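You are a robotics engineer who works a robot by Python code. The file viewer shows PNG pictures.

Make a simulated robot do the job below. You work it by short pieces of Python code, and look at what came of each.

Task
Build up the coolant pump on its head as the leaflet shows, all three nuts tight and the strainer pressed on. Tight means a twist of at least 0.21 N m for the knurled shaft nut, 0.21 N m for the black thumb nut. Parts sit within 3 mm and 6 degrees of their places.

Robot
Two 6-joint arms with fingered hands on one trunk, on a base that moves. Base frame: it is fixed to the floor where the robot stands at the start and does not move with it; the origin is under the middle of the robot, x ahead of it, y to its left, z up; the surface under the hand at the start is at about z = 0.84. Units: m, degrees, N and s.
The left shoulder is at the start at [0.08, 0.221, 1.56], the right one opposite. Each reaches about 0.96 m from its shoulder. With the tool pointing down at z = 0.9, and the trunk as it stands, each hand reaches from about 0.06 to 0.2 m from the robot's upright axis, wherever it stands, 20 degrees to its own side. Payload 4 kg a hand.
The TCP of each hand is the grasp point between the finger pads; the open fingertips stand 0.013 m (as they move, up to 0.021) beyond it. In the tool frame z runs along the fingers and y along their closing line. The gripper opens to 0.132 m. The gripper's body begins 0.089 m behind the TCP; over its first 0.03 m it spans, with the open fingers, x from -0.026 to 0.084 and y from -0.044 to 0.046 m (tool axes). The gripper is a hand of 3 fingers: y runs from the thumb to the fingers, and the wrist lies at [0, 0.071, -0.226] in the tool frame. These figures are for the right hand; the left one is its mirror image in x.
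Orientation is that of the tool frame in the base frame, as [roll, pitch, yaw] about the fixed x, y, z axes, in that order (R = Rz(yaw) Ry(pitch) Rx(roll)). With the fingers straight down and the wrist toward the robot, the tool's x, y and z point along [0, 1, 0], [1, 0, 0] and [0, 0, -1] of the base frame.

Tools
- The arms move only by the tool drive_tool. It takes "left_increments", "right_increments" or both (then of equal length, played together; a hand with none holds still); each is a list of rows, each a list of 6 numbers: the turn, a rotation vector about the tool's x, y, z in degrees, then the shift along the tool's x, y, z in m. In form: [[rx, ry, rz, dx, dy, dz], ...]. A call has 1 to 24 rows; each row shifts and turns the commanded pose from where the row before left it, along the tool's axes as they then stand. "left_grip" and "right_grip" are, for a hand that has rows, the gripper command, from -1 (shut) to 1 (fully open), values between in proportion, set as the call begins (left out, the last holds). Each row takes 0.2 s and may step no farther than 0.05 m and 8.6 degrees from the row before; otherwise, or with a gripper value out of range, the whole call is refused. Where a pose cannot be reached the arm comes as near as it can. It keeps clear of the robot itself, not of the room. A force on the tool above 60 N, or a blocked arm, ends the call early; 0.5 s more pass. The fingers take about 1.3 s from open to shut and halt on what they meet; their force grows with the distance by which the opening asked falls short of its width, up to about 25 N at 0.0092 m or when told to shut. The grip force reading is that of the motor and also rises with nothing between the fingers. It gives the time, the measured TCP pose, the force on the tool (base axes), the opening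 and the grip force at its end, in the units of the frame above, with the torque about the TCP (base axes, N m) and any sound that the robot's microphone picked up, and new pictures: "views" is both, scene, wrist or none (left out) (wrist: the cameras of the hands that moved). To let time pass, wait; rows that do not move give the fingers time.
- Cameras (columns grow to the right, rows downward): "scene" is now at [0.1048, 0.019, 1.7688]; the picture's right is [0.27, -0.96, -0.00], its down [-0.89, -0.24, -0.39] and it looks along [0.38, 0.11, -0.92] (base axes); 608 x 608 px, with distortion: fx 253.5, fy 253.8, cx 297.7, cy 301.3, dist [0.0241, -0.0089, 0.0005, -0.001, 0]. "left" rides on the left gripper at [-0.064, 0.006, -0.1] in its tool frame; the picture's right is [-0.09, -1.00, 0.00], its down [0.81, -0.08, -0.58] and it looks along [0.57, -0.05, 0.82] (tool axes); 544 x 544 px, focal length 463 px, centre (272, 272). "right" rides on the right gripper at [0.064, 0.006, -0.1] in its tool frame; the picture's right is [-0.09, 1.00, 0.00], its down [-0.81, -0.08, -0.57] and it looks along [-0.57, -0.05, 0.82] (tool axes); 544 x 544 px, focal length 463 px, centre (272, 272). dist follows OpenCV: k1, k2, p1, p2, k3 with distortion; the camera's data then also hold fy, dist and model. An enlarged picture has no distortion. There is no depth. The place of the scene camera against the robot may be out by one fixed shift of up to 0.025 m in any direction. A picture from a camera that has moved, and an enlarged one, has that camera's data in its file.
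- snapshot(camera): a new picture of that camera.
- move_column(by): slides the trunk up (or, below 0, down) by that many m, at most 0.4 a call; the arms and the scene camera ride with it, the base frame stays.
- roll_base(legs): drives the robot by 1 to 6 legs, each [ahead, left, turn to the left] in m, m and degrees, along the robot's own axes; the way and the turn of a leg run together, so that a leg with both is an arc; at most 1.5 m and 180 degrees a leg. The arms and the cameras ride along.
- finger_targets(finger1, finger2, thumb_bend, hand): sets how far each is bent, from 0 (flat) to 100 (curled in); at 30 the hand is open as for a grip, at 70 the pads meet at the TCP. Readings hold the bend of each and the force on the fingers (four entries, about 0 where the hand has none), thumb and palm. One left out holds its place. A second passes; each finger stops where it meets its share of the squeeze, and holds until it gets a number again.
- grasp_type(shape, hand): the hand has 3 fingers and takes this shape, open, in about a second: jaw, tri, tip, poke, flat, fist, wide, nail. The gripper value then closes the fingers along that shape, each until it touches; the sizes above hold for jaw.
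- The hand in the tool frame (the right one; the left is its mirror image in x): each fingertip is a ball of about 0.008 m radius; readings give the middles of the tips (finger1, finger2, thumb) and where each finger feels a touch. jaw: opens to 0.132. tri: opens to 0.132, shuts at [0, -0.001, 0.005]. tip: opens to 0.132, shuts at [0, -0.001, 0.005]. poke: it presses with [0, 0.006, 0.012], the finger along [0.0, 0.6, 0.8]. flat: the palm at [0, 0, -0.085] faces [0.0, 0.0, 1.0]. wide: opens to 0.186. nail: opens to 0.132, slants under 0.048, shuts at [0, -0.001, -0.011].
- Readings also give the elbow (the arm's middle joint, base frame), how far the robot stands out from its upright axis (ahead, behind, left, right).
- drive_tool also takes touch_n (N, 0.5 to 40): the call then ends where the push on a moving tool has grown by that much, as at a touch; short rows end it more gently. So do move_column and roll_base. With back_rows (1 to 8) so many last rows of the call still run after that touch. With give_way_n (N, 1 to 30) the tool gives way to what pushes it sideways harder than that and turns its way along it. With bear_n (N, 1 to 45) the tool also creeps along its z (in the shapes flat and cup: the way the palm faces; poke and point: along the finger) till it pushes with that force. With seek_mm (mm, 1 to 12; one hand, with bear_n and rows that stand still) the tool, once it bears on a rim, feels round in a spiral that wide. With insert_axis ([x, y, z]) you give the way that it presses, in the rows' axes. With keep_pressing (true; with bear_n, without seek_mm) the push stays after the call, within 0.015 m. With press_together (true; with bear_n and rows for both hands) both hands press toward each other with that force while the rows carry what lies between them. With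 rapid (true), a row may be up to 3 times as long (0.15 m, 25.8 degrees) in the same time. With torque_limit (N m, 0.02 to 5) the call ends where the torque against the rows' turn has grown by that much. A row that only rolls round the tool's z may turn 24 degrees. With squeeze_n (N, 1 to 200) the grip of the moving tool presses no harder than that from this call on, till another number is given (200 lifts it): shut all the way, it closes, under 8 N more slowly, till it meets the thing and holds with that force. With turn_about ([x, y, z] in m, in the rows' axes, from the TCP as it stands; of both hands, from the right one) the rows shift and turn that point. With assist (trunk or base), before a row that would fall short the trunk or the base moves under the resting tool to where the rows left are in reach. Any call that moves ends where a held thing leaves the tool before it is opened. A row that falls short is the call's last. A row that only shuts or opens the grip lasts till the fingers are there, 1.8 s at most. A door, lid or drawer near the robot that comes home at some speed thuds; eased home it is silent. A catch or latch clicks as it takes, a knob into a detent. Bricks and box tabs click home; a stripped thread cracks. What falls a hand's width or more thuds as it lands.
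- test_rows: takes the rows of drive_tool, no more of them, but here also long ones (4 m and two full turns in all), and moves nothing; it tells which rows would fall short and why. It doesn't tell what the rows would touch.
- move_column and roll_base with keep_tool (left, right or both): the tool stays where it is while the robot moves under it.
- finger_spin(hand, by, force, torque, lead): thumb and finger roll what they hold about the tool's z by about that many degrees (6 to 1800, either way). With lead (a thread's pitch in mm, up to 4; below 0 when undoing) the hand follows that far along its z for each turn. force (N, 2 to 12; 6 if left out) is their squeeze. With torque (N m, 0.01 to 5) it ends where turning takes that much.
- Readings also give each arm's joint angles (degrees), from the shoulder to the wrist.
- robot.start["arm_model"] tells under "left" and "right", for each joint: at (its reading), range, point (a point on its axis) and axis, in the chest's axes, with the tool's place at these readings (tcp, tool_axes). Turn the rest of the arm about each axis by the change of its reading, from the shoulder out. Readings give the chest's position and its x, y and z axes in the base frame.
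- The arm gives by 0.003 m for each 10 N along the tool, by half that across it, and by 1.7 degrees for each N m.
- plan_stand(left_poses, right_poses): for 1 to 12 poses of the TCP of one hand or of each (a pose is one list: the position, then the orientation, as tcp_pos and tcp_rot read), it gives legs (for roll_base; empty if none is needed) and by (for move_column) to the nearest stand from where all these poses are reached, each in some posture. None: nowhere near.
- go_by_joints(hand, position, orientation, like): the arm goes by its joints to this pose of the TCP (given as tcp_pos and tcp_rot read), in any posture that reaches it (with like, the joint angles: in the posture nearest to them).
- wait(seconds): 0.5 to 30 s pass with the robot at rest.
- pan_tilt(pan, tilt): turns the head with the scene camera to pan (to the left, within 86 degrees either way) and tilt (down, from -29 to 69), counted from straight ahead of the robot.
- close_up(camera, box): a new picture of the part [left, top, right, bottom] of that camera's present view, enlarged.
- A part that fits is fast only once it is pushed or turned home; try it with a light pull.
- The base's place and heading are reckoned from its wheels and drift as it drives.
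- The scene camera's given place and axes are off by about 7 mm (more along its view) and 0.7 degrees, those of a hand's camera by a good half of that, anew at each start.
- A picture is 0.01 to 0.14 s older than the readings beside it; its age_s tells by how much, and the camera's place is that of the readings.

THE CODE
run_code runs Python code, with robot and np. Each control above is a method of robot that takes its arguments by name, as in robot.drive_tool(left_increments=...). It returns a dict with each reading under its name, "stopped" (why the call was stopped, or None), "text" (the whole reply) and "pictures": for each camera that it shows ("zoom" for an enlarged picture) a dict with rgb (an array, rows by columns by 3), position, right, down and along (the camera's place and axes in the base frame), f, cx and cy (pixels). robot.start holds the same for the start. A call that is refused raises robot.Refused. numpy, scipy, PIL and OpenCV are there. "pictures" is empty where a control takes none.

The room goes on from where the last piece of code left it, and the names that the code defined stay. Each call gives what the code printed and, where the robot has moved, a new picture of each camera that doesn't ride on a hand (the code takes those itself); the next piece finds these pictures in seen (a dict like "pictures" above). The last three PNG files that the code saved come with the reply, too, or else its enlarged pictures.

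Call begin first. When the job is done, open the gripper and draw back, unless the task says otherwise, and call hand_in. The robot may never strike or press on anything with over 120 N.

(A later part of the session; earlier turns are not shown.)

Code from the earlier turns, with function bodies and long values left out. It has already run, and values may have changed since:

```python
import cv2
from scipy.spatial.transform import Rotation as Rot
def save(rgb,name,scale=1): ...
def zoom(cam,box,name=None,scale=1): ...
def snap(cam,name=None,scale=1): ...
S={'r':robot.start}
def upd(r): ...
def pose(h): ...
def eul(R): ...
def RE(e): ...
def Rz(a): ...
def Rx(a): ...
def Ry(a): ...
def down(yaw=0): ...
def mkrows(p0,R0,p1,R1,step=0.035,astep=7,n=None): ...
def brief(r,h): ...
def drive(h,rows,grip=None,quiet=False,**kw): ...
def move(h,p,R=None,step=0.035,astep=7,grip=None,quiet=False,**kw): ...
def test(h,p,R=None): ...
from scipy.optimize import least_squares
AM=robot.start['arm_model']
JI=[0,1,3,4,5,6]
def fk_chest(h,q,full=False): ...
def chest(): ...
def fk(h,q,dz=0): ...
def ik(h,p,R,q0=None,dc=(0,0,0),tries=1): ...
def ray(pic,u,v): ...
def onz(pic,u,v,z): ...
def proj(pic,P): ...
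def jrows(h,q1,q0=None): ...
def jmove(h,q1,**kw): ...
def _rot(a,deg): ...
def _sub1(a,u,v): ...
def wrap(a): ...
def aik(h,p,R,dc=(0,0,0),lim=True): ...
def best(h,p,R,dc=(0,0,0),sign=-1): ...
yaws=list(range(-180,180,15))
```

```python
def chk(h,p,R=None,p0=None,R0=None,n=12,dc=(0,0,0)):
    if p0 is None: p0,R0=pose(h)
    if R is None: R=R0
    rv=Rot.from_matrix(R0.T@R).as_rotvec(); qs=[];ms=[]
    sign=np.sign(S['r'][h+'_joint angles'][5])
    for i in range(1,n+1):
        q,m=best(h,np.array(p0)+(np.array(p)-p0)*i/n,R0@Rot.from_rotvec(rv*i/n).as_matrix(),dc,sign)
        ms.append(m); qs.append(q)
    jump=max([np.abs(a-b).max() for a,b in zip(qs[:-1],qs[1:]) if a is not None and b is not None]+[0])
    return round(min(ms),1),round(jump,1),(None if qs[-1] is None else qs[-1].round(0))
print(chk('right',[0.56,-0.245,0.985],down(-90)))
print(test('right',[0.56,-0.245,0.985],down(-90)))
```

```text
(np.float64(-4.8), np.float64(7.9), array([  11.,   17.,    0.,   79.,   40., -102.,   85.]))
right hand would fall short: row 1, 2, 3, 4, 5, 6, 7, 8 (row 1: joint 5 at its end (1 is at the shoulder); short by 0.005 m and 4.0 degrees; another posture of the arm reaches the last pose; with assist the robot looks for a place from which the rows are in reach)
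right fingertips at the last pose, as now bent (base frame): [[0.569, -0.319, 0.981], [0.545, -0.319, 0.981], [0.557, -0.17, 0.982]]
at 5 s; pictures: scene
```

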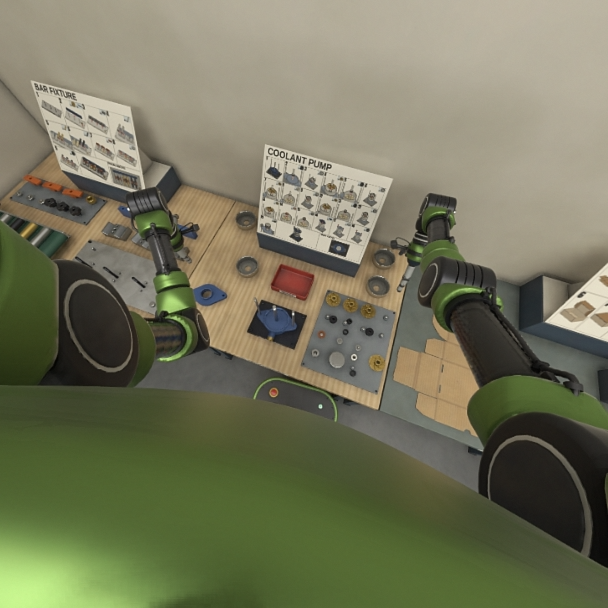

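```python
q1,m=best('right',[0.54,-0.245,1.0],down(-100)); print(q1,m)
q0=np.array(S['r']['right_joint angles']); qm=q0.copy(); qm[5]=-108
rows,P=jrows('right',q1,qm); print(P)
if P[:,2].min()>0.96:
    jmove('right',qm); jmove('right',q1)
```

```text
[ 11.9056  11.9485   0.      88.449   40.6336 -99.1789  95.3042] 15.821124907511958
[[ 0.6636 -0.2455  0.9805]
 [ 0.666  -0.251   0.9762]
 [ 0.6666 -0.2563  0.9728]
 [ 0.6653 -0.2614  0.9703]
 [ 0.6621 -0.266   0.9686]
 [ 0.6572 -0.2699  0.9675]
 [ 0.6507 -0.2729  0.9672]
 [ 0.6426 -0.275   0.9675]
 [ 0.6331 -0.2759  0.9685]
 [ 0.6224 -0.2755  0.9702]
 [ 0.6106 -0.2739  0.9727]
 [ 0.5978 -0.2709  0.976 ]
 [ 0.5843 -0.2664  0.9803]
 [ 0.57   -0.2606  0.9857]
 [ 0.5552 -0.2535  0.9922]
 [ 0.54   -0.245   1.    ]]
right t 5.7 pos [0.6669, -0.2452, 0.9787] rot [172.4, 0.4, 90.0] F [-0.7, -0.2, 0.1] T [0.0, 0.0, -0.03] w 0.1321 gf 0.0 stop None {}
[2.1, 47.2, 0.0, 28.7, -1.4, -108.1, -2.0]
right t 10.0 pos [0.5423, -0.2474, 0.9983] rot [-180.0, -0.1, -9.7] F [-1.1, -0.1, 0.5] T [0.0, 0.03, -0.01] w 0.1321 gf 0.1 stop None {}
[12.1, 11.7, 0.0, 88.7, 40.7, -99.3, 94.9]
at 10 s; pictures: scene
```

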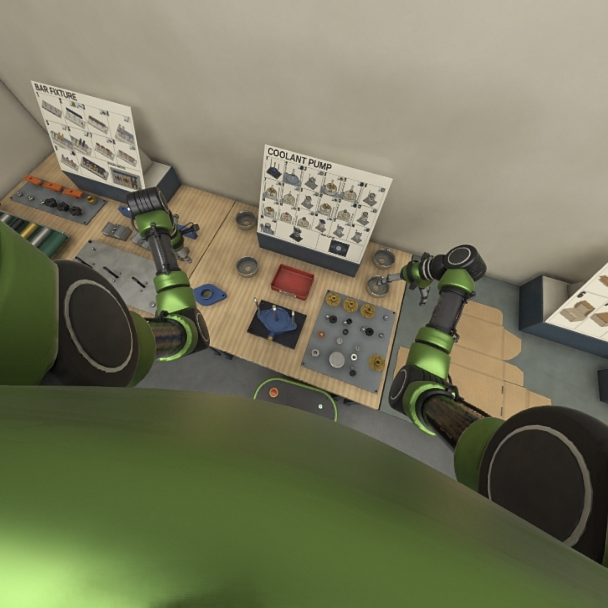

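```python
VIEWS=[]
def look(h,name=None,scale=1.6,keep=True):
    r=upd(robot.wait(seconds=0.5))
    p=snap(h,name,scale); p['tool']=pose(h); p['hand']=h
    if keep: VIEWS.append(p)
    return p
def go(h,p,R=None,**kw):
    c=chk(h,p,R)
    if c[0]<1.5 or c[1]>35: raise RuntimeError('path %s'%(c,))
    return move(h,p,R,**kw)
go('right',[0.50,-0.10,0.98],down(-110))
a=look('right','v1.png')
print({k:v for k,v in a.items() if k!='rgb'})
go('right',[0.42,-0.10,0.98],down(-110))
a=look('right','v2.png')
```

```text
right t 11.6 pos [0.4989, -0.0992, 0.9814] rot [179.9, 0.0, -20.2] F [-0.4, -0.3, 0.0] T [0.0, -0.03, 0.04] w 0.1321 gf 0.1 stop None {}
{'position': array([ 0.5576, -0.1288,  1.0808]), 'right': array([-0.4319, -0.902 , -0.0001]), 'down': array([-0.7374,  0.3529,  0.5759]), 'along': array([-0.5193,  0.2487, -0.8176]), 'f': 463.4, 'cx': 272.0, 'cy': 272.0, 'age_s': 0.031, 'tool': (array([ 0.4989, -0.0994,  0.9815]), array([[ 0.9385, -0.3453, -0.    ],
       [-0.3453, -0.9385, -0.    ],
       [ 0.    ,  0.    , -1.    ]])), 'hand': 'right'}
right t 13.4 pos [0.4218, -0.1001, 0.9824] rot [-180.0, -0.1, -19.7] F [-0.3, -0.7, -0.6] T [0.01, -0.02, -0.03] w 0.1321 gf 0.0 stop None {}
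at 14 s; pictures: scene, v1.png, v2.png
```

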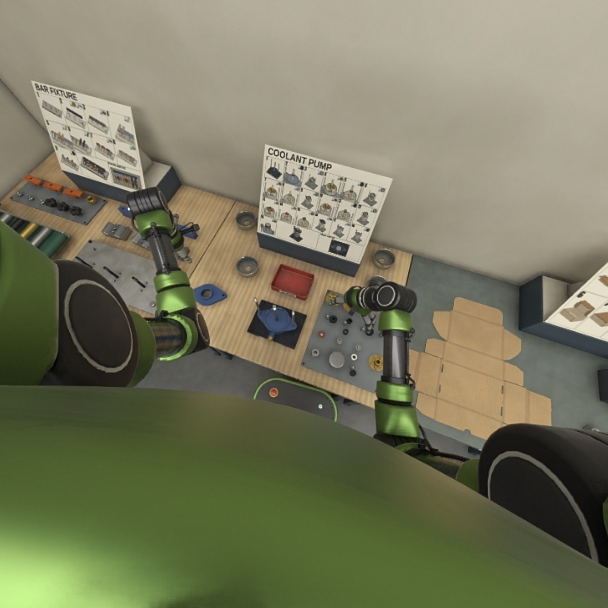

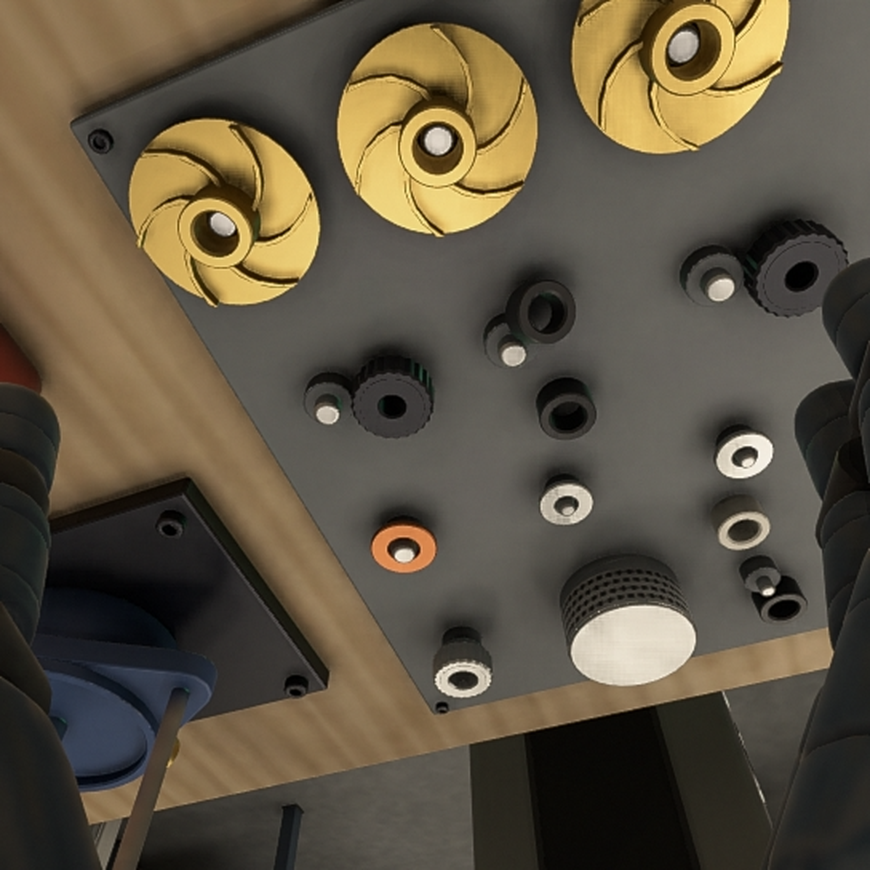

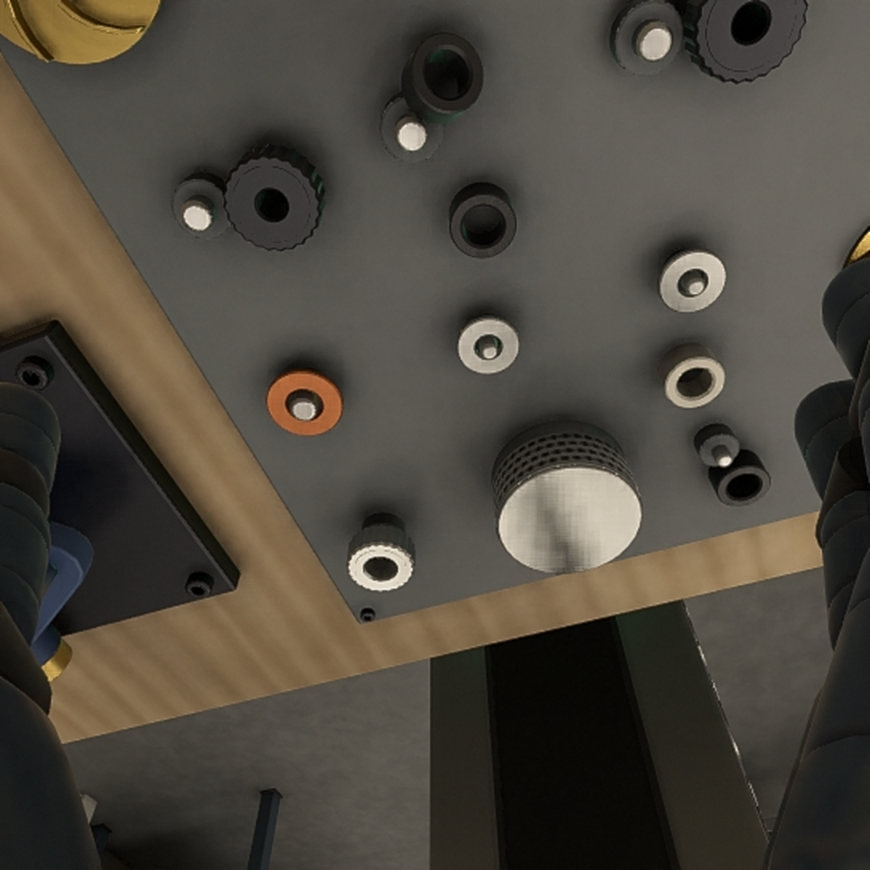

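```python
ims=[]
for p,R in [([0.42,-0.08,0.95],down(-70)),([0.40,-0.06,0.95],down(-150)),([0.34,-0.08,0.96],Ry(-25)@down(-100)),([0.43,-0.13,0.95],Ry(-22)@down(-100)),([0.46,-0.08,0.92],Ry(15)@down(-95)),([0.36,-0.14,0.94],down(-120))]:
    print(chk('right',p,R))
    go('right',p,R,quiet=True); a=look('right'); ims.append(a['rgb'])
save(np.hstack(ims[:2]),'v1.png',1.5);save(np.hstack(ims[2:4]),'v2.png',1.5);save(np.hstack(ims[4:]),'v3.png',1.5)
for v in VIEWS:
    p,R=v['tool']; print(R.T@(v['position']-p),R.T@v['right'],R.T@v['along'])
```

```text
(np.float64(15.8), np.float64(2.9), array([-11.,  -1.,   0.,  96.,  40., -99.,  86.]))
(np.float64(-2.6), np.float64(10.5), array([-26., -14.,   0., 109.,   4., -54., 175.]))
Traceback (most recent call last):
  File "code11", line 5, in <module>
    go('right',p,R,quiet=True); a=look('right'); ims.append(a['rgb'])
    ~~^^^^^^^^^^^^^^^^^^^^^^^^
  File "code10", line 10, in go
    if c[0]<1.5 or c[1]>35: raise RuntimeError('path %s'%(c,))
                            ^^^^^^^^^^^^^^^^^^^^^^^^^^^^^^^^^^
RuntimeError: path (np.float64(-2.6), np.float64(10.5), array([-26., -14.,   0., 109.,   4., -54., 175.]))
at 16 s; pictures: scene
```

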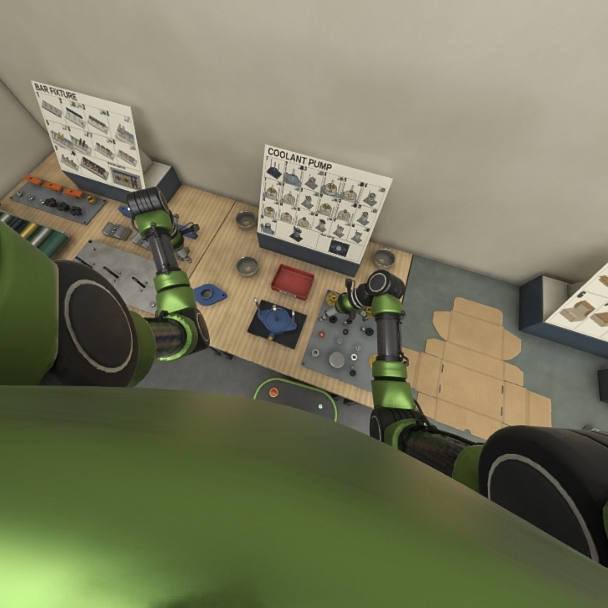

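```python
for p,R in [([0.40,-0.06,0.95],down(-140)),([0.34,-0.08,0.96],Ry(-25)@down(-100)),([0.45,-0.13,0.95],Ry(-22)@down(-100)),([0.46,-0.08,0.93],Ry(15)@down(-105)),([0.36,-0.14,0.94],down(-120))]:
    print(chk('right',p,R))
    go('right',p,R,quiet=True); a=look('right'); ims.append(a['rgb'])
save(np.hstack(ims[:2]),'v1.png',1.5);save(np.hstack(ims[2:4]),'v2.png',1.5);save(np.hstack(ims[4:]),'v3.png',1.5)
for v in VIEWS:
    p,R=v['tool']; print(R.T@(v['position']-p),R.T@v['right'],R.T@v['along'])
```

```text
(np.float64(12.3), np.float64(8.6), array([-23., -14.,   0., 108.,  13., -56., 160.]))
(np.float64(17.3), np.float64(6.0), array([-24., -32.,   0., 118.,  34., -46., 100.]))
(np.float64(29.7), np.float64(2.3), array([ -4., -16.,   0., 106.,  42., -64.,  86.]))
(np.float64(29.4), np.float64(3.6), array([-10.,   8.,   0.,  82.,  38., -86., 118.]))
(np.float64(30.2), np.float64(3.1), array([ -4., -21.,   0., 112.,  35., -70., 118.]))
[ 0.0652  0.0073 -0.0993] [-0.0939  0.9957  0.0001] [-0.5732 -0.0541  0.8176]
[ 0.0655  0.007  -0.0981] [-0.0936  0.9956  0.0003] [-0.5733 -0.0541  0.8175]
[ 0.0637  0.0073 -0.0986] [-0.0914  0.9959 -0.0008] [-0.5717 -0.0519  0.8188]
[ 0.0648  0.0049 -0.1   ] [-0.0926  0.9957 -0.0015] [-0.5728 -0.052   0.818 ]
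[ 0.0636  0.008  -0.0974] [-0.0927  0.9957  0.0016] [-0.5724 -0.0546  0.8182]
[ 0.0643  0.0065 -0.1001] [-0.0949  0.9954 -0.0002] [-0.5722 -0.0544  0.8183]
[ 0.0647  0.0085 -0.0982] [-0.0926  0.9957  0.0004] [-0.5745 -0.0538  0.8168]
[ 0.0657  0.0068 -0.0993] [-0.0922  0.9957 -0.0007] [-0.5714 -0.0523  0.8191]
at 28 s; pictures: scene, v1.png, v2.png, v3.png
```

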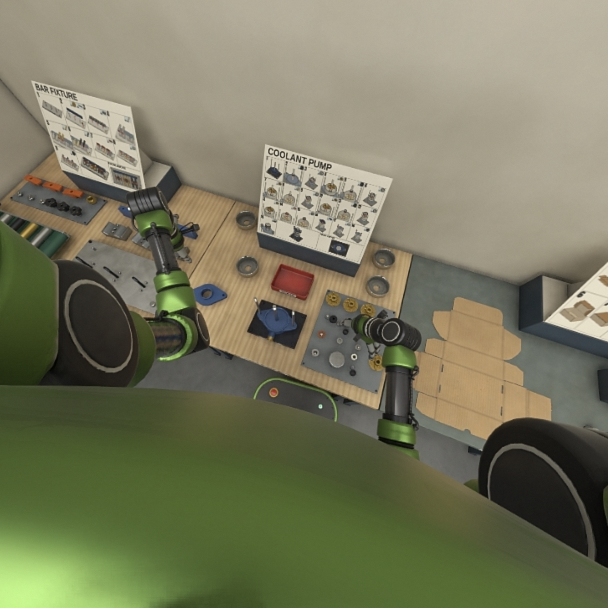

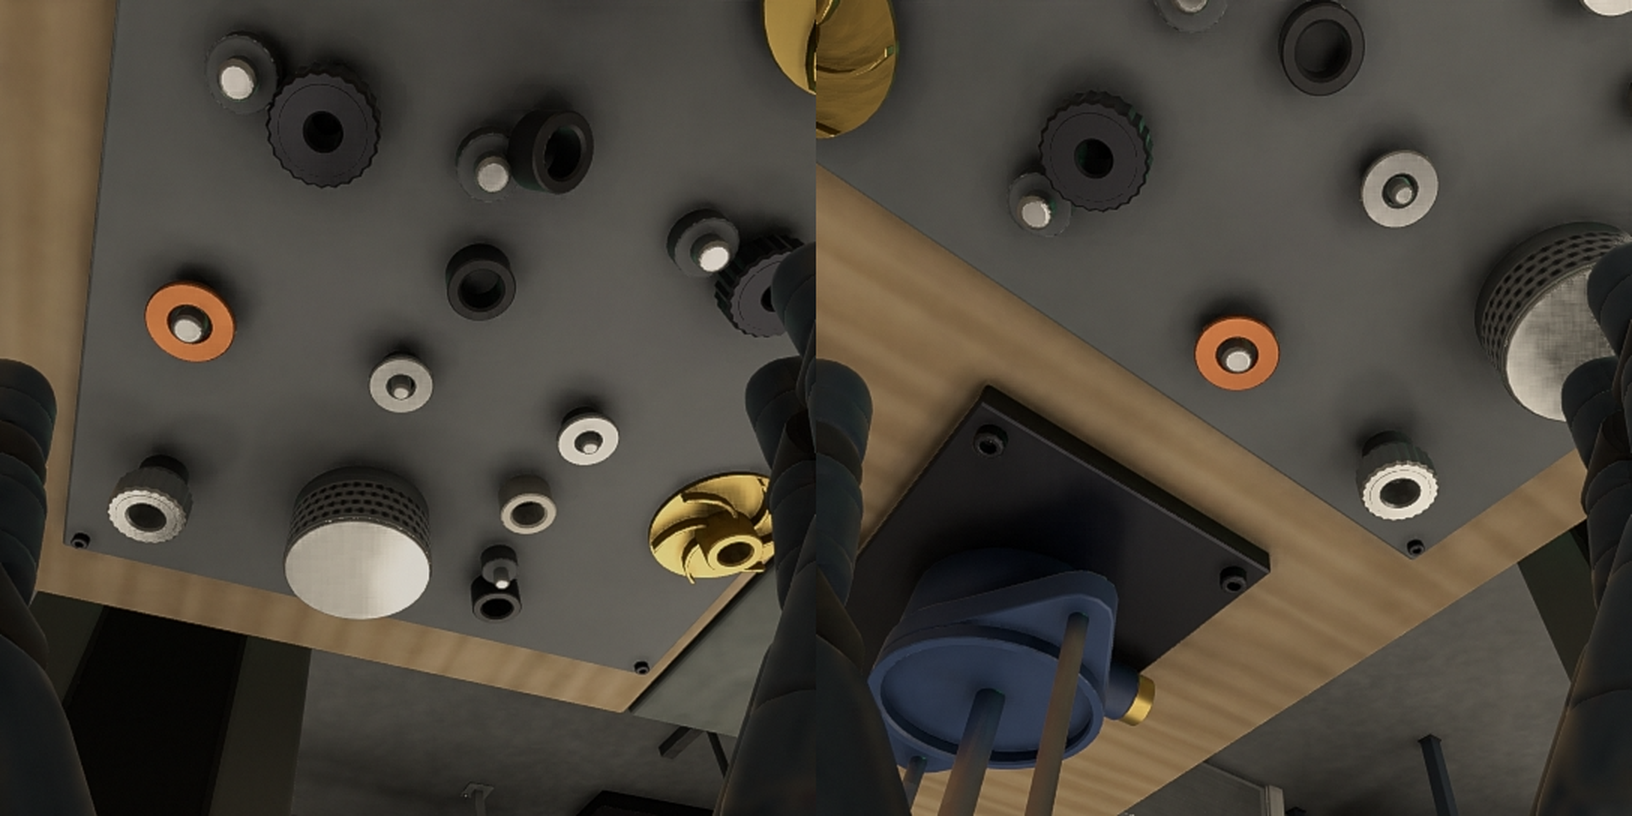

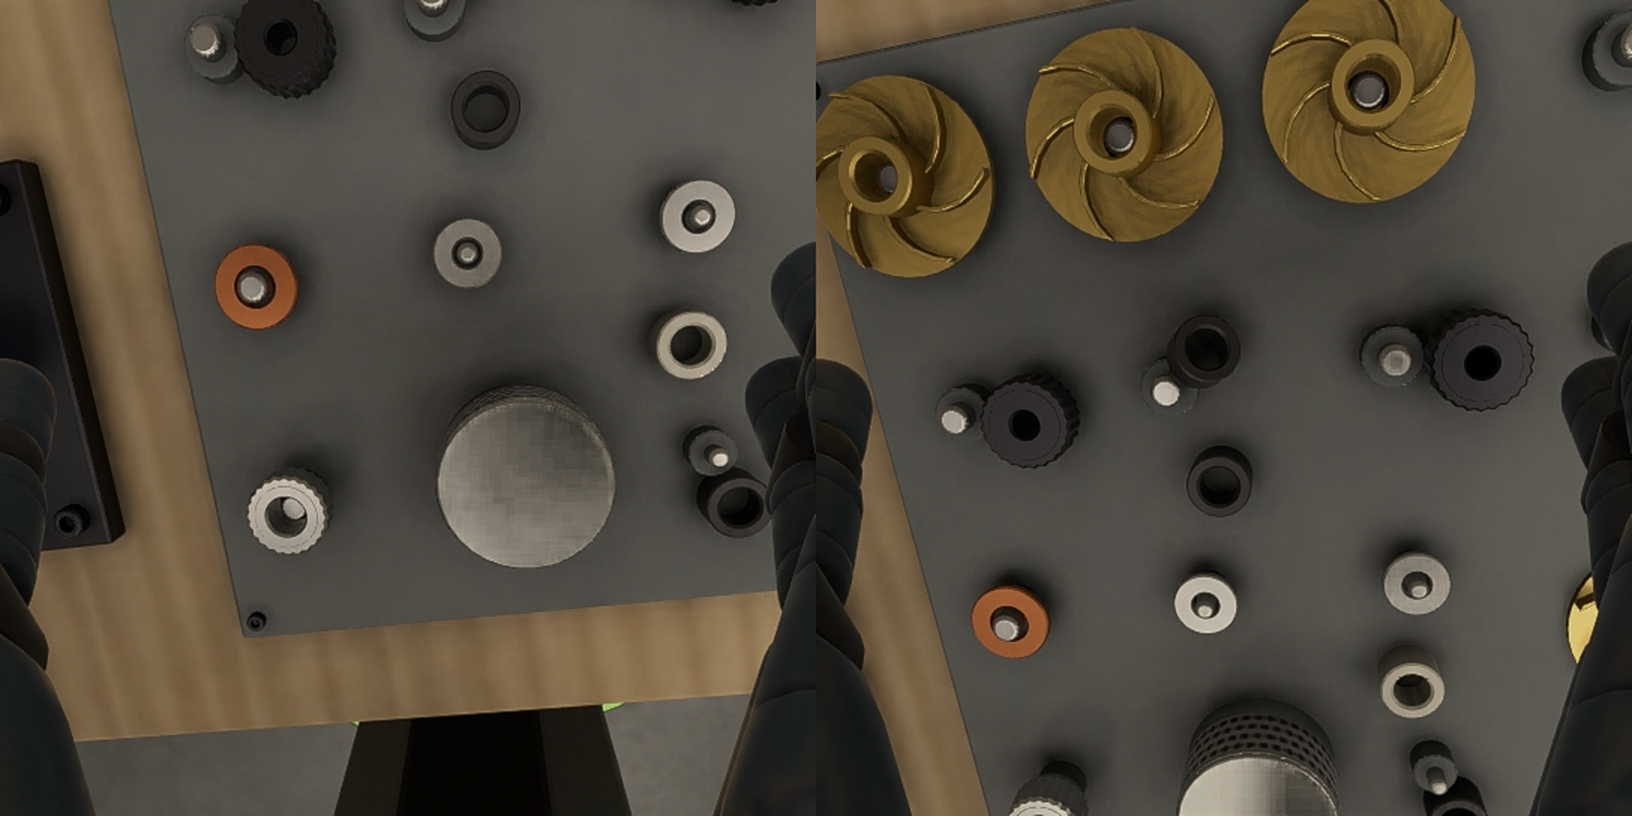

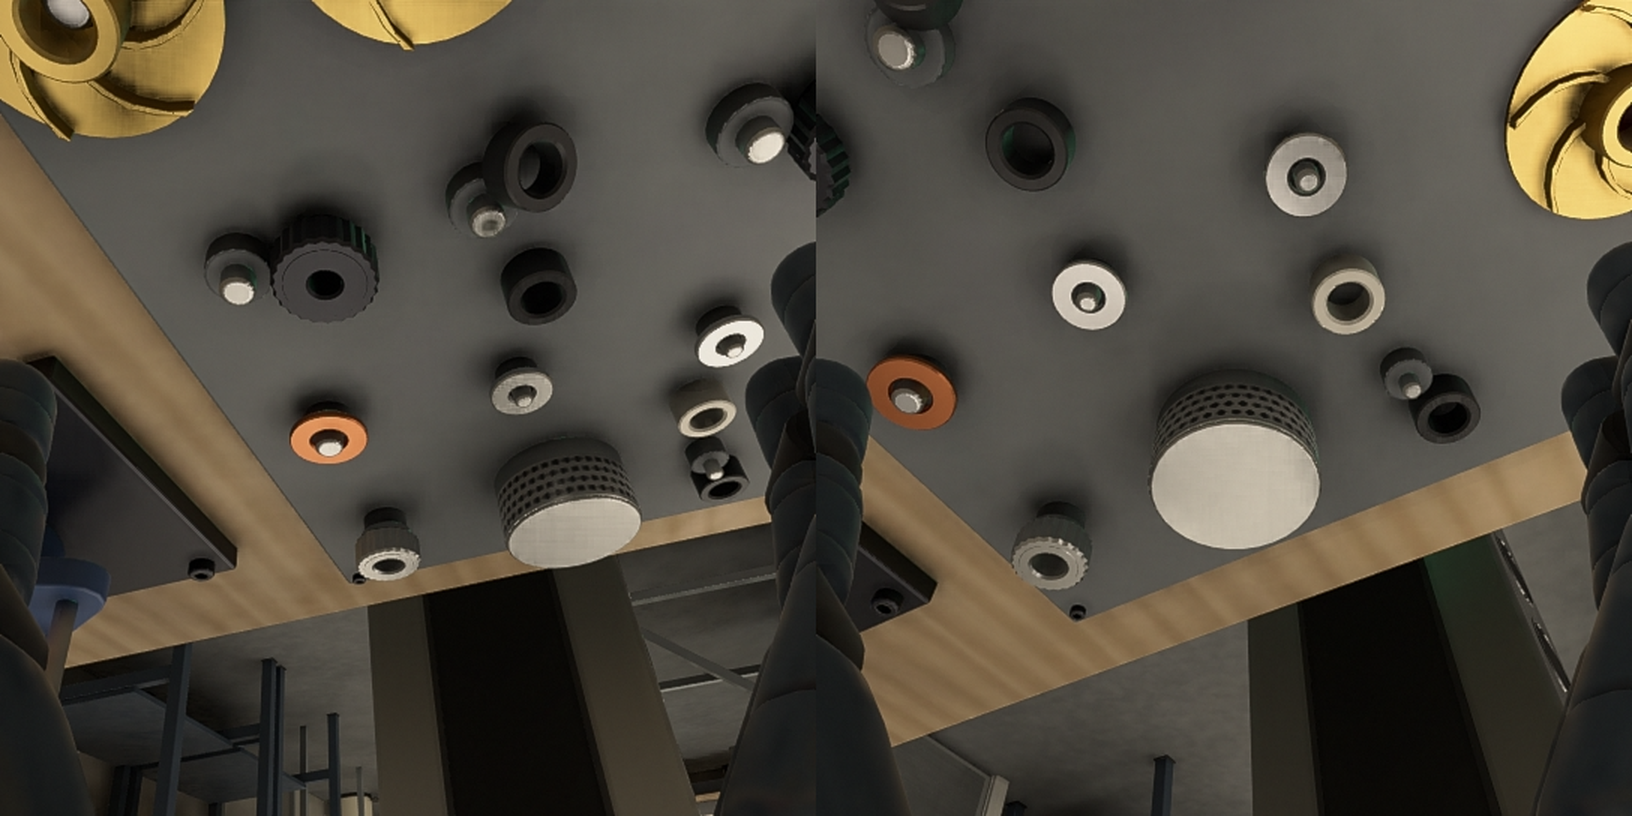

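```python
from scipy.ndimage import map_coordinates, gaussian_filter
def tri(obs):
    A=np.zeros((3,3));b=np.zeros(3)
    for pic,u,v in obs:
        o,d=ray(pic,u,v); M=np.eye(3)-np.outer(d,d); A+=M; b+=M@o
    P=np.linalg.solve(A,b); return P,[round(float(np.linalg.norm(proj(pic,P)-[u,v])),1) for pic,u,v in obs]
picks={1:(1.6,0,dict(orange=(304,402),wA=(488,345),wB=(692,281),white=(694,381),strainer=(569,519),snut=(381,567),S1=(482,226),S2=(446,72),S3=(743,484),nA=(272,204),nB=(751,22),P1=(197,215),P2=(411,134),P3=(654,40),P4=(724,458))),
5:(1.5,816,dict(orange=(1010,622),wA=(1205,603),wB=(1417,583),white=(1413,689),S1=(1219,485),S2=(1206,350),nA=(1024,424),nB=(1482,362),P1=(954,420),P2=(1165,392),P3=(1395,360),P4=(1438,787),I1=(876,178),I2=(1112,130),I3=(1372,82))),
4:(1.5,0,dict(orange=(256,286),wA=(467,252),wB=(698,215),white=(691,346),strainer=(526,483),snut=(287,514),S1=(485,107),S3=(737,505),nA=(281,37),P1=(204,40),P4=(720,458))),
2:(1.5,0,dict(orange=(190,321),wA=(401,383),wB=(588,438),white=(529,512),strainer=(358,570),snut=(148,515),S1=(480,290),S2=(565,152),S3=(497,606),nA=(323,131),P1=(236,80),P2=(492,173),P3=(713,256),P4=(502,583))),
0:(1.6,0,dict(I1=(215,233),I2=(437,148),I3=(692,47),nB=(801,274),orange=(404,547)))}
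names=sorted({k for _,_,d in picks.values() for k in d}); P0={}
for n in names:
    obs=[(VIEWS[i],(d[n][0]-o)/s,d[n][1]/s) for i,(s,o,d) in picks.items() if n in d]
    P0[n],e=tri(obs); print(n,P0[n],e)
def basis(n):
    n=np.array(n,float); n/=np.linalg.norm(n); a=np.cross([0,1,0],n) if abs(n[1])<0.9 else np.cross(n,[0,0,1]); a/=np.linalg.norm(a); return a,np.cross(n,a),n
def circ(C,r,n=(0,0,1),N=72,ang=None):
    a,b,_=basis(n); t=np.linspace(0,2*np.pi,N,endpoint=False) if ang is None else np.radians(ang)
    return np.array(C)+r*(np.outer(np.cos(t),a)+np.outer(np.sin(t),b))
def edges(pic,C,r,n=(0,0,1),w=4,pol=0,N=72,thr=2.0,ang=None,sig=0.8,ch=None):
    # pol +1: brighter outward, -1: darker outward
    key='g%s%s'%(sig,ch)
    if key not in pic:
        im=pic['rgb'].astype(float); pic[key]=gaussian_filter(im.mean(2) if ch is None else im@np.array(ch,float),sig)
    g=pic[key]
    U=proj(pic,circ(C,r,n,N,ang)); U2=proj(pic,circ(C,r*1.02,n,N,ang))
    t0=np.linspace(0,360,N,endpoint=False) if ang is None else np.array(ang,float)
    T=proj(pic,circ(C,r,n,ang=t0+1))-proj(pic,circ(C,r,n,ang=t0-1)); Nn=np.stack([T[:,1],-T[:,0]],1); Nn/=np.linalg.norm(Nn,axis=1)[:,None]
    Nn*=np.sign(((U2-U)*Nn).sum(1))[:,None]
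    s=np.arange(-w-1,w+1.01,0.25); out=[]
    for u,nn in zip(U,Nn):
        X=u+np.outer(s,nn)
        if X.min()<2 or X.max()>g.shape[0]-3: continue
        pr=map_coordinates(g,[X[:,1]-0.5,X[:,0]-0.5],order=1); d=(pr[4:]-pr[:-4]); ss=s[2:-2]
        d=np.abs(d) if pol==0 else d*pol
        k=int(np.argmax(d))
        if d[k]<thr or k<2 or k>len(d)-3: continue
        ww=np.maximum(d[k-2:k+3]-0.6*d[k],0); out.append(u+nn*(ww@ss[k-2:k+3]/ww.sum()))
    return np.array(out).reshape(-1,2)
def cres(pic,E,C,r,n=(0,0,1)):
    # pixel-like residual of edge points against a 3D circle
    n=np.array(n,float); n=n/np.linalg.norm(n); o=np.array(pic['position'])
    def rad(E):
        D=np.array(pic['along'])+np.outer((E[:,0]-pic['cx'])/pic['f'],pic['right'])+np.outer((E[:,1]-pic['cy'])/pic['f'],pic['down'])
        X=o+D*(((C-o)@n)/(D@n))[:,None]; return np.linalg.norm(X-C,axis=1)
    r0=rad(E); g=np.hypot(rad(E+[0.2,0])-r0,rad(E+[0,0.2])-r0)/0.2
    return (r0-r)/np.maximum(g,1e-9)
def draw(pic,circles=(),pts=(),scale=1.6,crop=None,gain=1.0):
    im=np.clip(255*(pic['rgb']/255.)**(1/gain),0,255).astype(np.uint8)
    im=cv2.resize(im,None,fx=scale,fy=scale,interpolation=cv2.INTER_CUBIC)
    for c in circles:
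        U=proj(pic,circ(*c))*scale-0.5
        for u in U: cv2.circle(im,(int(round(u[0])),int(round(u[1]))),0 if scale<1.9 else 1,(0,255,0),-1)
    for u in pts:
        cv2.circle(im,(int(round(u[0]*scale-.5)),int(round(u[1]*scale-.5))),1,(255,0,0),-1)
    if crop is not None: im=im[max(0,int(crop[1]*scale)):int(crop[3]*scale),max(0,int(crop[0]*scale)):int(crop[2]*scale)]
    return im
R0={'orange':.012,'wA':.010,'wB':.010,'white':.010,'strainer':.0225,'S1':.010,'S3':.010,'nA':.0145,'nB':.0145,'snut':.011,'I1':.01,'I2':.01,'I3':.01}
save(draw(VIEWS[4],[(P0[k],R0[k]) for k in R0],scale=2),'v1.png')
```

```text
I1 [ 0.5161 -0.0369  0.8675] [0.2, 0.3]
I2 [ 0.5102 -0.1068  0.8702] [0.7, 0.7]
I3 [ 0.5041 -0.1756  0.8692] [0.6, 0.6]
P1 [ 0.4416 -0.0315  0.8596] [2.5, 2.6, 1.7, 5.3]
P2 [ 0.4362 -0.1003  0.8628] [1.5, 1.6, 3.6]
P3 [ 0.4301 -0.168   0.8626] [2.0, 2.3, 4.4]
P4 [ 0.2826 -0.1552  0.86  ] [2.0, 2.4, 1.4, 2.7]
S1 [ 0.4015 -0.1081  0.8572] [2.0, 3.1, 1.5, 4.0]
S2 [ 0.4464 -0.116   0.8656] [2.4, 0.8, 3.5]
S3 [ 0.2654 -0.159   0.8579] [1.6, 1.3, 1.5]
nA [ 0.4354 -0.0546  0.8614] [2.2, 3.2, 2.3, 4.7]
nB [ 0.4244 -0.1922  0.8613] [1.0, 1.0, 0.4]
orange [ 0.3683 -0.0245  0.8556] [1.9, 1.5, 2.1, 3.9, 1.1]
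snut [ 0.2957 -0.0194  0.8705] [2.2, 1.3, 1.6]
strainer [ 0.2914 -0.0956  0.8747] [2.6, 1.4, 1.8]
wA [ 0.3622 -0.0935  0.856 ] [1.4, 2.4, 1.6, 2.6]
wB [ 0.3558 -0.1622  0.8555] [1.0, 2.4, 1.0, 2.2]
white [ 0.3181 -0.1538  0.8559] [1.6, 2.5, 1.4, 2.6]
at 28 s; pictures: v1.png
```

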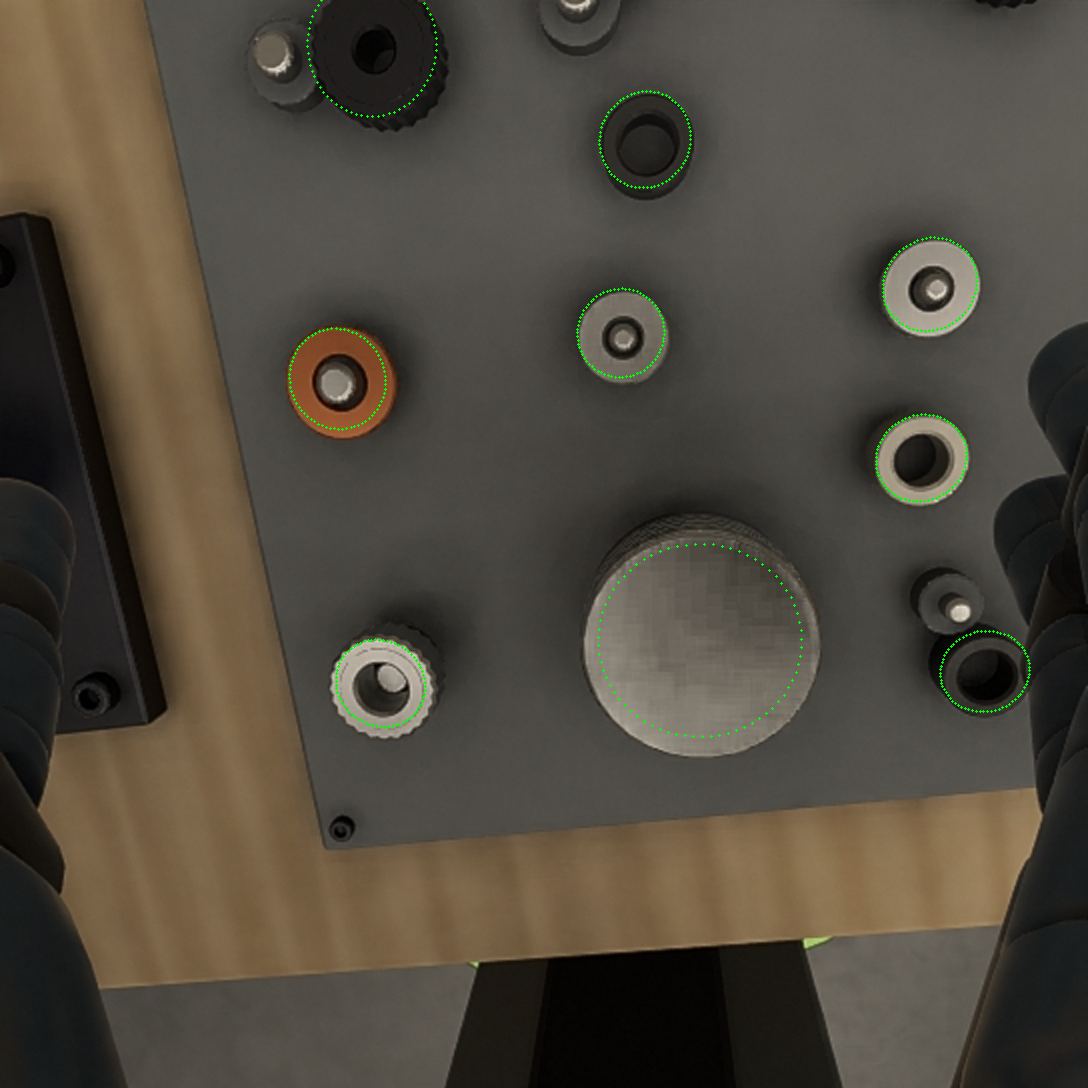

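```python
def camR(p): return np.stack([p['right'],p['down'],p['along']],1)
def nominal(views):
    t=np.mean([v['tool'][1].T@(v['position']-v['tool'][0]) for v in views],0)
    Rm=Rot.from_matrix([v['tool'][1].T@camR(v) for v in views]).mean().as_matrix(); return t,Rm
NOM={'right':nominal(VIEWS)}; print(NOM)
def setcam(pic,pt,Rt,he):
    q=dict(pic); Rc=Rt@he[1]; q['position']=pt+Rt@he[0]; q['right'],q['down'],q['along']=Rc.T; return q
def lock(pic,C,r,n=(0,0,1),pol=0,w=7,thr=3,ang=None,ch=None):
    C=np.array(C,float); a,b,n=basis(n); E=None
    for ww in (w,max(3,w/2),2):
        E=edges(pic,C,r,n,w=ww,pol=pol,thr=thr,ang=ang,ch=ch)
        if len(E)<14: return None,None,None
        s=least_squares(lambda x:cres(pic,E,C+(x[0]*a+x[1]*b)*1e-3,r+x[2]*1e-3,n),[0,0,0],loss='cauchy',f_scale=0.5)
        C=C+(s.x[0]*a+s.x[1]*b)*1e-3; r=r+s.x[2]*1e-3
    e=cres(pic,E,C,r,n); return C,r,E[np.abs(e)<0.8]
F={'orange':(.013,-1),'wA':(.0105,-1),'wB':(.0105,-1),'white':(.0105,-1),'strainer':(.026,-1),'snut':(.0125,-1),'I1':(.0105,0),'I2':(.0105,0),'I3':(.0105,0),'P1':(.003,-1),'P2':(.003,-1),'P3':(.003,-1)}
del F['I1'],F['I2'],F['I3'],F['P1'],F['P2'],F['P3']
P0['D1']=P0['I1']-[0,0,.014];P0['D2']=P0['I2']-[0,0,.015];P0['D3']=P0['I3']-[0,0,.015]
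for k in('D1','D2','D3'): F[k]=(.029,-1)
OBS=[]
for i,v in enumerate(VIEWS):
    for k,(r,pol) in F.items():
        u=proj(v,P0[k])
        if u.min()<15 or u.max()>529 or (u[1]>160 and (u[0]>490 or u[0]<50)): continue
        C,rr,E=lock(v,P0[k],r,pol=pol,w=8)
        if C is None or len(E)<35 or abs(rr-r)>0.002: print('bad',i,k); continue
        OBS.append((i,k,E)); print(i,k,((C-P0[k])*1e3).round(1),round(rr*1e3,2),len(E))
```

```text
{'right': (array([ 0.0647,  0.007 , -0.0989]), array([[-0.093 , -0.8145, -0.5727],
       [ 0.9957, -0.0761, -0.0534],
       [-0.0001, -0.5752,  0.818 ]]))}
0 orange [-0.8  1.1  0. ] 13.41 72
0 wA [-0.6  0.6  0. ] 10.43 72
0 wB [-1.2  0.2  0. ] 10.45 72
0 white [-1.4  0.3  0. ] 10.19 72
0 strainer [-1.   1.2  0. ] 26.25 72
0 snut [0.6 1.6 0. ] 12.7 68
0 D1 [-0.4  0.5  0. ] 29.18 66
0 D2 [-0.7  0.3  0. ] 28.94 69
0 D3 [-1.4 -0.5  0. ] 28.95 40
1 orange [-0.2  0.8  0. ] 13.34 72
1 wA [-0.2  0.5  0. ] 10.39 72
1 wB [-0.4  0.2  0. ] 10.37 72
1 white [-0.3  0.4  0. ] 10.24 72
1 strainer [-0.5  1.   0. ] 26.12 68
1 snut [0.5 1.2 0. ] 12.57 72
2 orange [-3.1 -0.7  0. ] 13.35 72
2 wA [-2.8 -1.   0. ] 10.37 72
2 wB [-2.9 -1.5  0. ] 10.41 72
2 white [-2.9 -1.5  0. ] 10.19 72
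2 strainer [-3.2 -0.5  0. ] 26.2 72
2 snut [-2.3  0.4  0. ] 12.55 67
3 orange [1.6 2.2 0. ] 13.3 72
3 wA [1.5 1.9 0. ] 10.34 72
3 snut [2.1 2.6 0. ] 12.47 72
4 orange [-1.  -0.5  0. ] 13.27 72
4 wA [-1.2 -0.4  0. ] 10.33 70
4 wB [-1.  -0.2  0. ] 10.28 72
4 white [-0.7 -0.1  0. ] 10.21 71
4 strainer [-1.5 -0.   0. ] 25.98 59
4 snut [-1.4  0.1  0. ] 12.46 72
5 orange [0.1 0.8 0. ] 13.34 67
5 wA [0.3 0.4 0. ] 10.37 72
5 wB [0.5 0.3 0. ] 10.35 70
5 white [0.7 0.3 0. ] 10.25 69
5 D1 [0.9 0.8 0. ] 29.1 53
5 D2 [-0.   0.5  0. ] 28.8 67
5 D3 [-0.2  0.   0. ] 28.8 51
6 orange [-4.7  0.4  0. ] 13.43 70
6 wA [-4.3 -0.4  0. ] 10.42 70
6 wB [-5.  -1.1  0. ] 10.5 72
6 white [-5.3 -1.   0. ] 10.27 72
6 strainer [-4.3  0.1  0. ] 26.31 68
6 snut [-2.2  0.6  0. ] 12.63 63
7 orange [ 0.  -0.3  0. ] 13.29 48
7 wA [-0.3 -0.6  0. ] 10.41 72
7 wB [-0.5 -0.8  0. ] 10.39 72
7 white [-0.4 -0.8  0. ] 10.32 72
7 strainer [-0.8 -0.4  0. ] 26.17 72
7 snut [ 0.4 -1.7  0. ] 12.96 44
at 28 s; pictures: none, as the robot has not moved
```

```python
def meas(v):
    # two noisy readings of the tool pose: TCP reading and camera reading
    t,Rm=NOM[v['hand']]; R2=camR(v)@Rm.T; p2=v['position']-R2@t
    return (v['tool'][0],v['tool'][1]),(p2,R2)
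def avgpose(v):
    (p1,R1),(p2,R2)=meas(v); return (p1+p2)/2, Rot.from_matrix([R1,R2]).mean().as_matrix()
def BA(views,OBS,F0,h,sp=0.5,sr=0.08,he0=None,fixhe=False):
    keys=list(F0); nv=len(views); base=[avgpose(v) for v in views]; he0=he0 or NOM[h]
    def unpack(x):
        he=(he0[0]+x[:3]*1e-3, Rot.from_rotvec(np.radians(x[3:6])).as_matrix()@he0[1])
        d=x[6:6+6*nv].reshape(nv,6); f=x[6+6*nv:].reshape(-1,4)*1e-3
        T=[(base[i][0]+d[i,:3]*1e-3, Rot.from_rotvec(np.radians(d[i,3:])).as_matrix()@base[i][1]) for i in range(nv)]
        return he,d,T,{k:(F0[k][0]+f[j,:3],F0[k][1]+f[j,3]) for j,k in enumerate(keys)}
    def res(x):
        he,d,T,FF=unpack(x); cams=[setcam(views[i],*T[i],he) for i in range(nv)]
        out=[cres(cams[i],E[::2],*FF[k])/1.0 for i,k,E in OBS]
        k=1e-3 if fixhe else 1
        return np.concatenate(out+[(d[:,:3]/sp).ravel(),(d[:,3:]/sr).ravel(),x[:3]/(3*k),x[3:6]/(0.35*k)])
    s=least_squares(res,np.zeros(6+6*nv+4*len(keys)),diff_step=None,x_scale=1.0)
    cov=np.linalg.pinv(s.jac.T@s.jac)
    print('he',s.x[:6].round(2),'sd',np.sqrt(np.diag(cov))[:6].round(2),'rms',np.sqrt(np.mean(s.fun[:-6*nv-6]**2)))
    return unpack(s.x)
he,d,T,FF=BA(VIEWS,OBS,{k:(P0[k],F[k][0]) for k in F},'right')
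for k in FF: print(k,FF[k][0],round(FF[k][1]*1e3,2))
for i,v in enumerate(VIEWS):
    (p1,R1),(p2,R2)=meas(v)
    print(i,((p1-T[i][0])*1e3).round(2),((p2-T[i][0])*1e3).round(2),np.degrees(Rot.from_matrix(R1@T[i][1].T).as_rotvec()).round(2),np.degrees(Rot.from_matrix(R2@T[i][1].T).as_rotvec()).round(2))
```

```text
he [ 3.55  0.94 -3.89 -0.27 -0.11 -0.29] sd [0.69 0.69 1.11 0.1  0.11 0.15] rms 0.25903861394233035
orange [ 0.3686 -0.0267  0.8587] 13.38
wA [ 0.3625 -0.0962  0.8588] 10.45
wB [ 0.3564 -0.1657  0.859 ] 10.44
white [ 0.3186 -0.1574  0.8595] 10.32
strainer [ 0.2901 -0.0981  0.8769] 26.5
snut [ 0.2938 -0.02    0.871 ] 12.83
D1 [ 0.5176 -0.0398  0.8583] 28.96
D2 [ 0.5114 -0.1093  0.8581] 28.99
D3 [ 0.5052 -0.1789  0.8584] 28.93
0 [-0.17 -0.02 -0.04] [ 0.21 -0.39  0.44] [-0.05  0.02  0.02] [-0.01  0.06 -0.03]
1 [0.01 0.03 0.4 ] [ 0.73 -0.15 -0.31] [-0.01 -0.03 -0.  ] [ 0.03  0.01 -0.04]
2 [0.5  1.   0.52] [-0.13  0.27  0.19] [ 0.07  0.05 -0.01] [ 0.05 -0.03  0.09]
3 [-0.34 -0.4  -0.92] [1.22 0.84 0.26] [ 0.03 -0.05 -0.04] [-0.02  0.01 -0.02]
4 [-0.11  0.18  0.78] [-0.59 -0.42 -1.1 ] [-0.04  0.04 -0.09] [ 0.04 -0.01 -0.04]
5 [ 0.5  -0.24 -0.93] [-0.11  0.48  0.07] [ 0.03 -0.02  0.1 ] [ 0.06 -0.04 -0.01]
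6 [-0.48  0.4   0.74] [-1.16 -0.9   0.36] [-0.02 -0.    0.04] [0.05 0.1  0.04]
7 [-0.58 -0.1  -0.38] [ 0.49 -0.57 -0.09] [-0.03  0.02 -0.03] [-0.12 -0.04  0.01]
at 28 s; pictures: none, as the robot has not moved
```

```python
HE={'right':he}; PARTS=dict(FF)
def cal(v):
    return setcam(v,*avgpose(v),HE[v['hand']])
CV=[setcam(VIEWS[i],*T[i],he) for i in range(len(VIEWS))]
z=zoom('scene',[235,285,315,365]); s=608/1033
for nm,b,t in [('shaft',(535,452),(505,280)),('rodL',(326,378),(256,168)),('rodR',(750,530),(749,343))]:
    B=onz(z,b[0]*s,b[1]*s,0.885); o,d=ray(z,t[0]*s,t[1]*s); k=((B-o)[:2]@d[:2])/(d[:2]@d[:2]); print(nm,B,o+k*d)
z0=robot.start['pictures']['scene']
print(onz(z0,300+269/10.33,280+470/8.61,0.8587))
for y in (-60,-75,-90,-105,-120,-150,-165,180,165):
    print(y,[round(best('right',(0.40,0.18,zz),down(y))[1]) for zz in (0.9,1.0,1.05,1.1,1.15)])
```

```text
shaft [0.374 0.176 0.885] [0.3752 0.1739 1.014 ]
rodL [0.3795 0.2405 0.885 ] [0.3811 0.2384 1.0311]
rodR [0.368  0.1107 0.885 ] [0.3687 0.1087 1.0321]
[ 0.3781 -0.0132  0.8587]
-60 [41, 27, 21, 15, 9]
-75 [50, 36, 29, 23, 17]
-90 [48, 39, 35, 30, 23]
-105 [29, 22, 19, 17, 14]
-120 [7, 4, 2, 1, 0]
-150 [25, 19, 16, 14, 12]
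-165 [45, 36, 32, 29, 24]
180 [49, 37, 31, 24, 18]
165 [43, 29, 23, 17, 11]
at 28 s; pictures: 052_zoom.png
```

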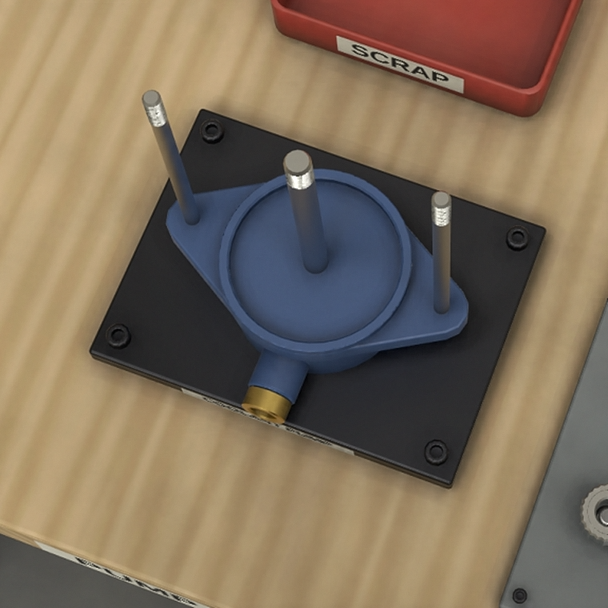

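```python
go('right',[0.38,-0.10,1.085],down(-95),quiet=True)
HV=[]
for p,R in [([0.42,0.16,1.085],down(-95)),([0.40,0.19,1.075],down(-55)),([0.36,0.165,1.08],Ry(-28)@down(-90)),([0.385,0.16,1.07],down(-112))]:
    print(chk('right',p,R))
    go('right',p,R,quiet=True); a=look('right'); HV.append(a)
save(np.hstack([v['rgb'] for v in HV[:2]]),'v1.png',1.6);save(np.hstack([v['rgb'] for v in HV[2:4]]),'v2.png',1.6)
```

```text
(np.float64(14.8), np.float64(3.7), array([-43.,  14.,   0., 100.,  26., -83., 142.]))
(np.float64(16.1), np.float64(2.9), array([-44.,  21.,   0.,  88.,  40., -99., 109.]))
(np.float64(18.3), np.float64(5.1), array([-61.,  -2.,   0., 114.,   0., -65., 140.]))
(np.float64(10.7), np.float64(1.8), array([-48.,   8.,   0., 105.,  13., -76., 161.]))
at 39 s; pictures: scene, v1.png, v2.png
```

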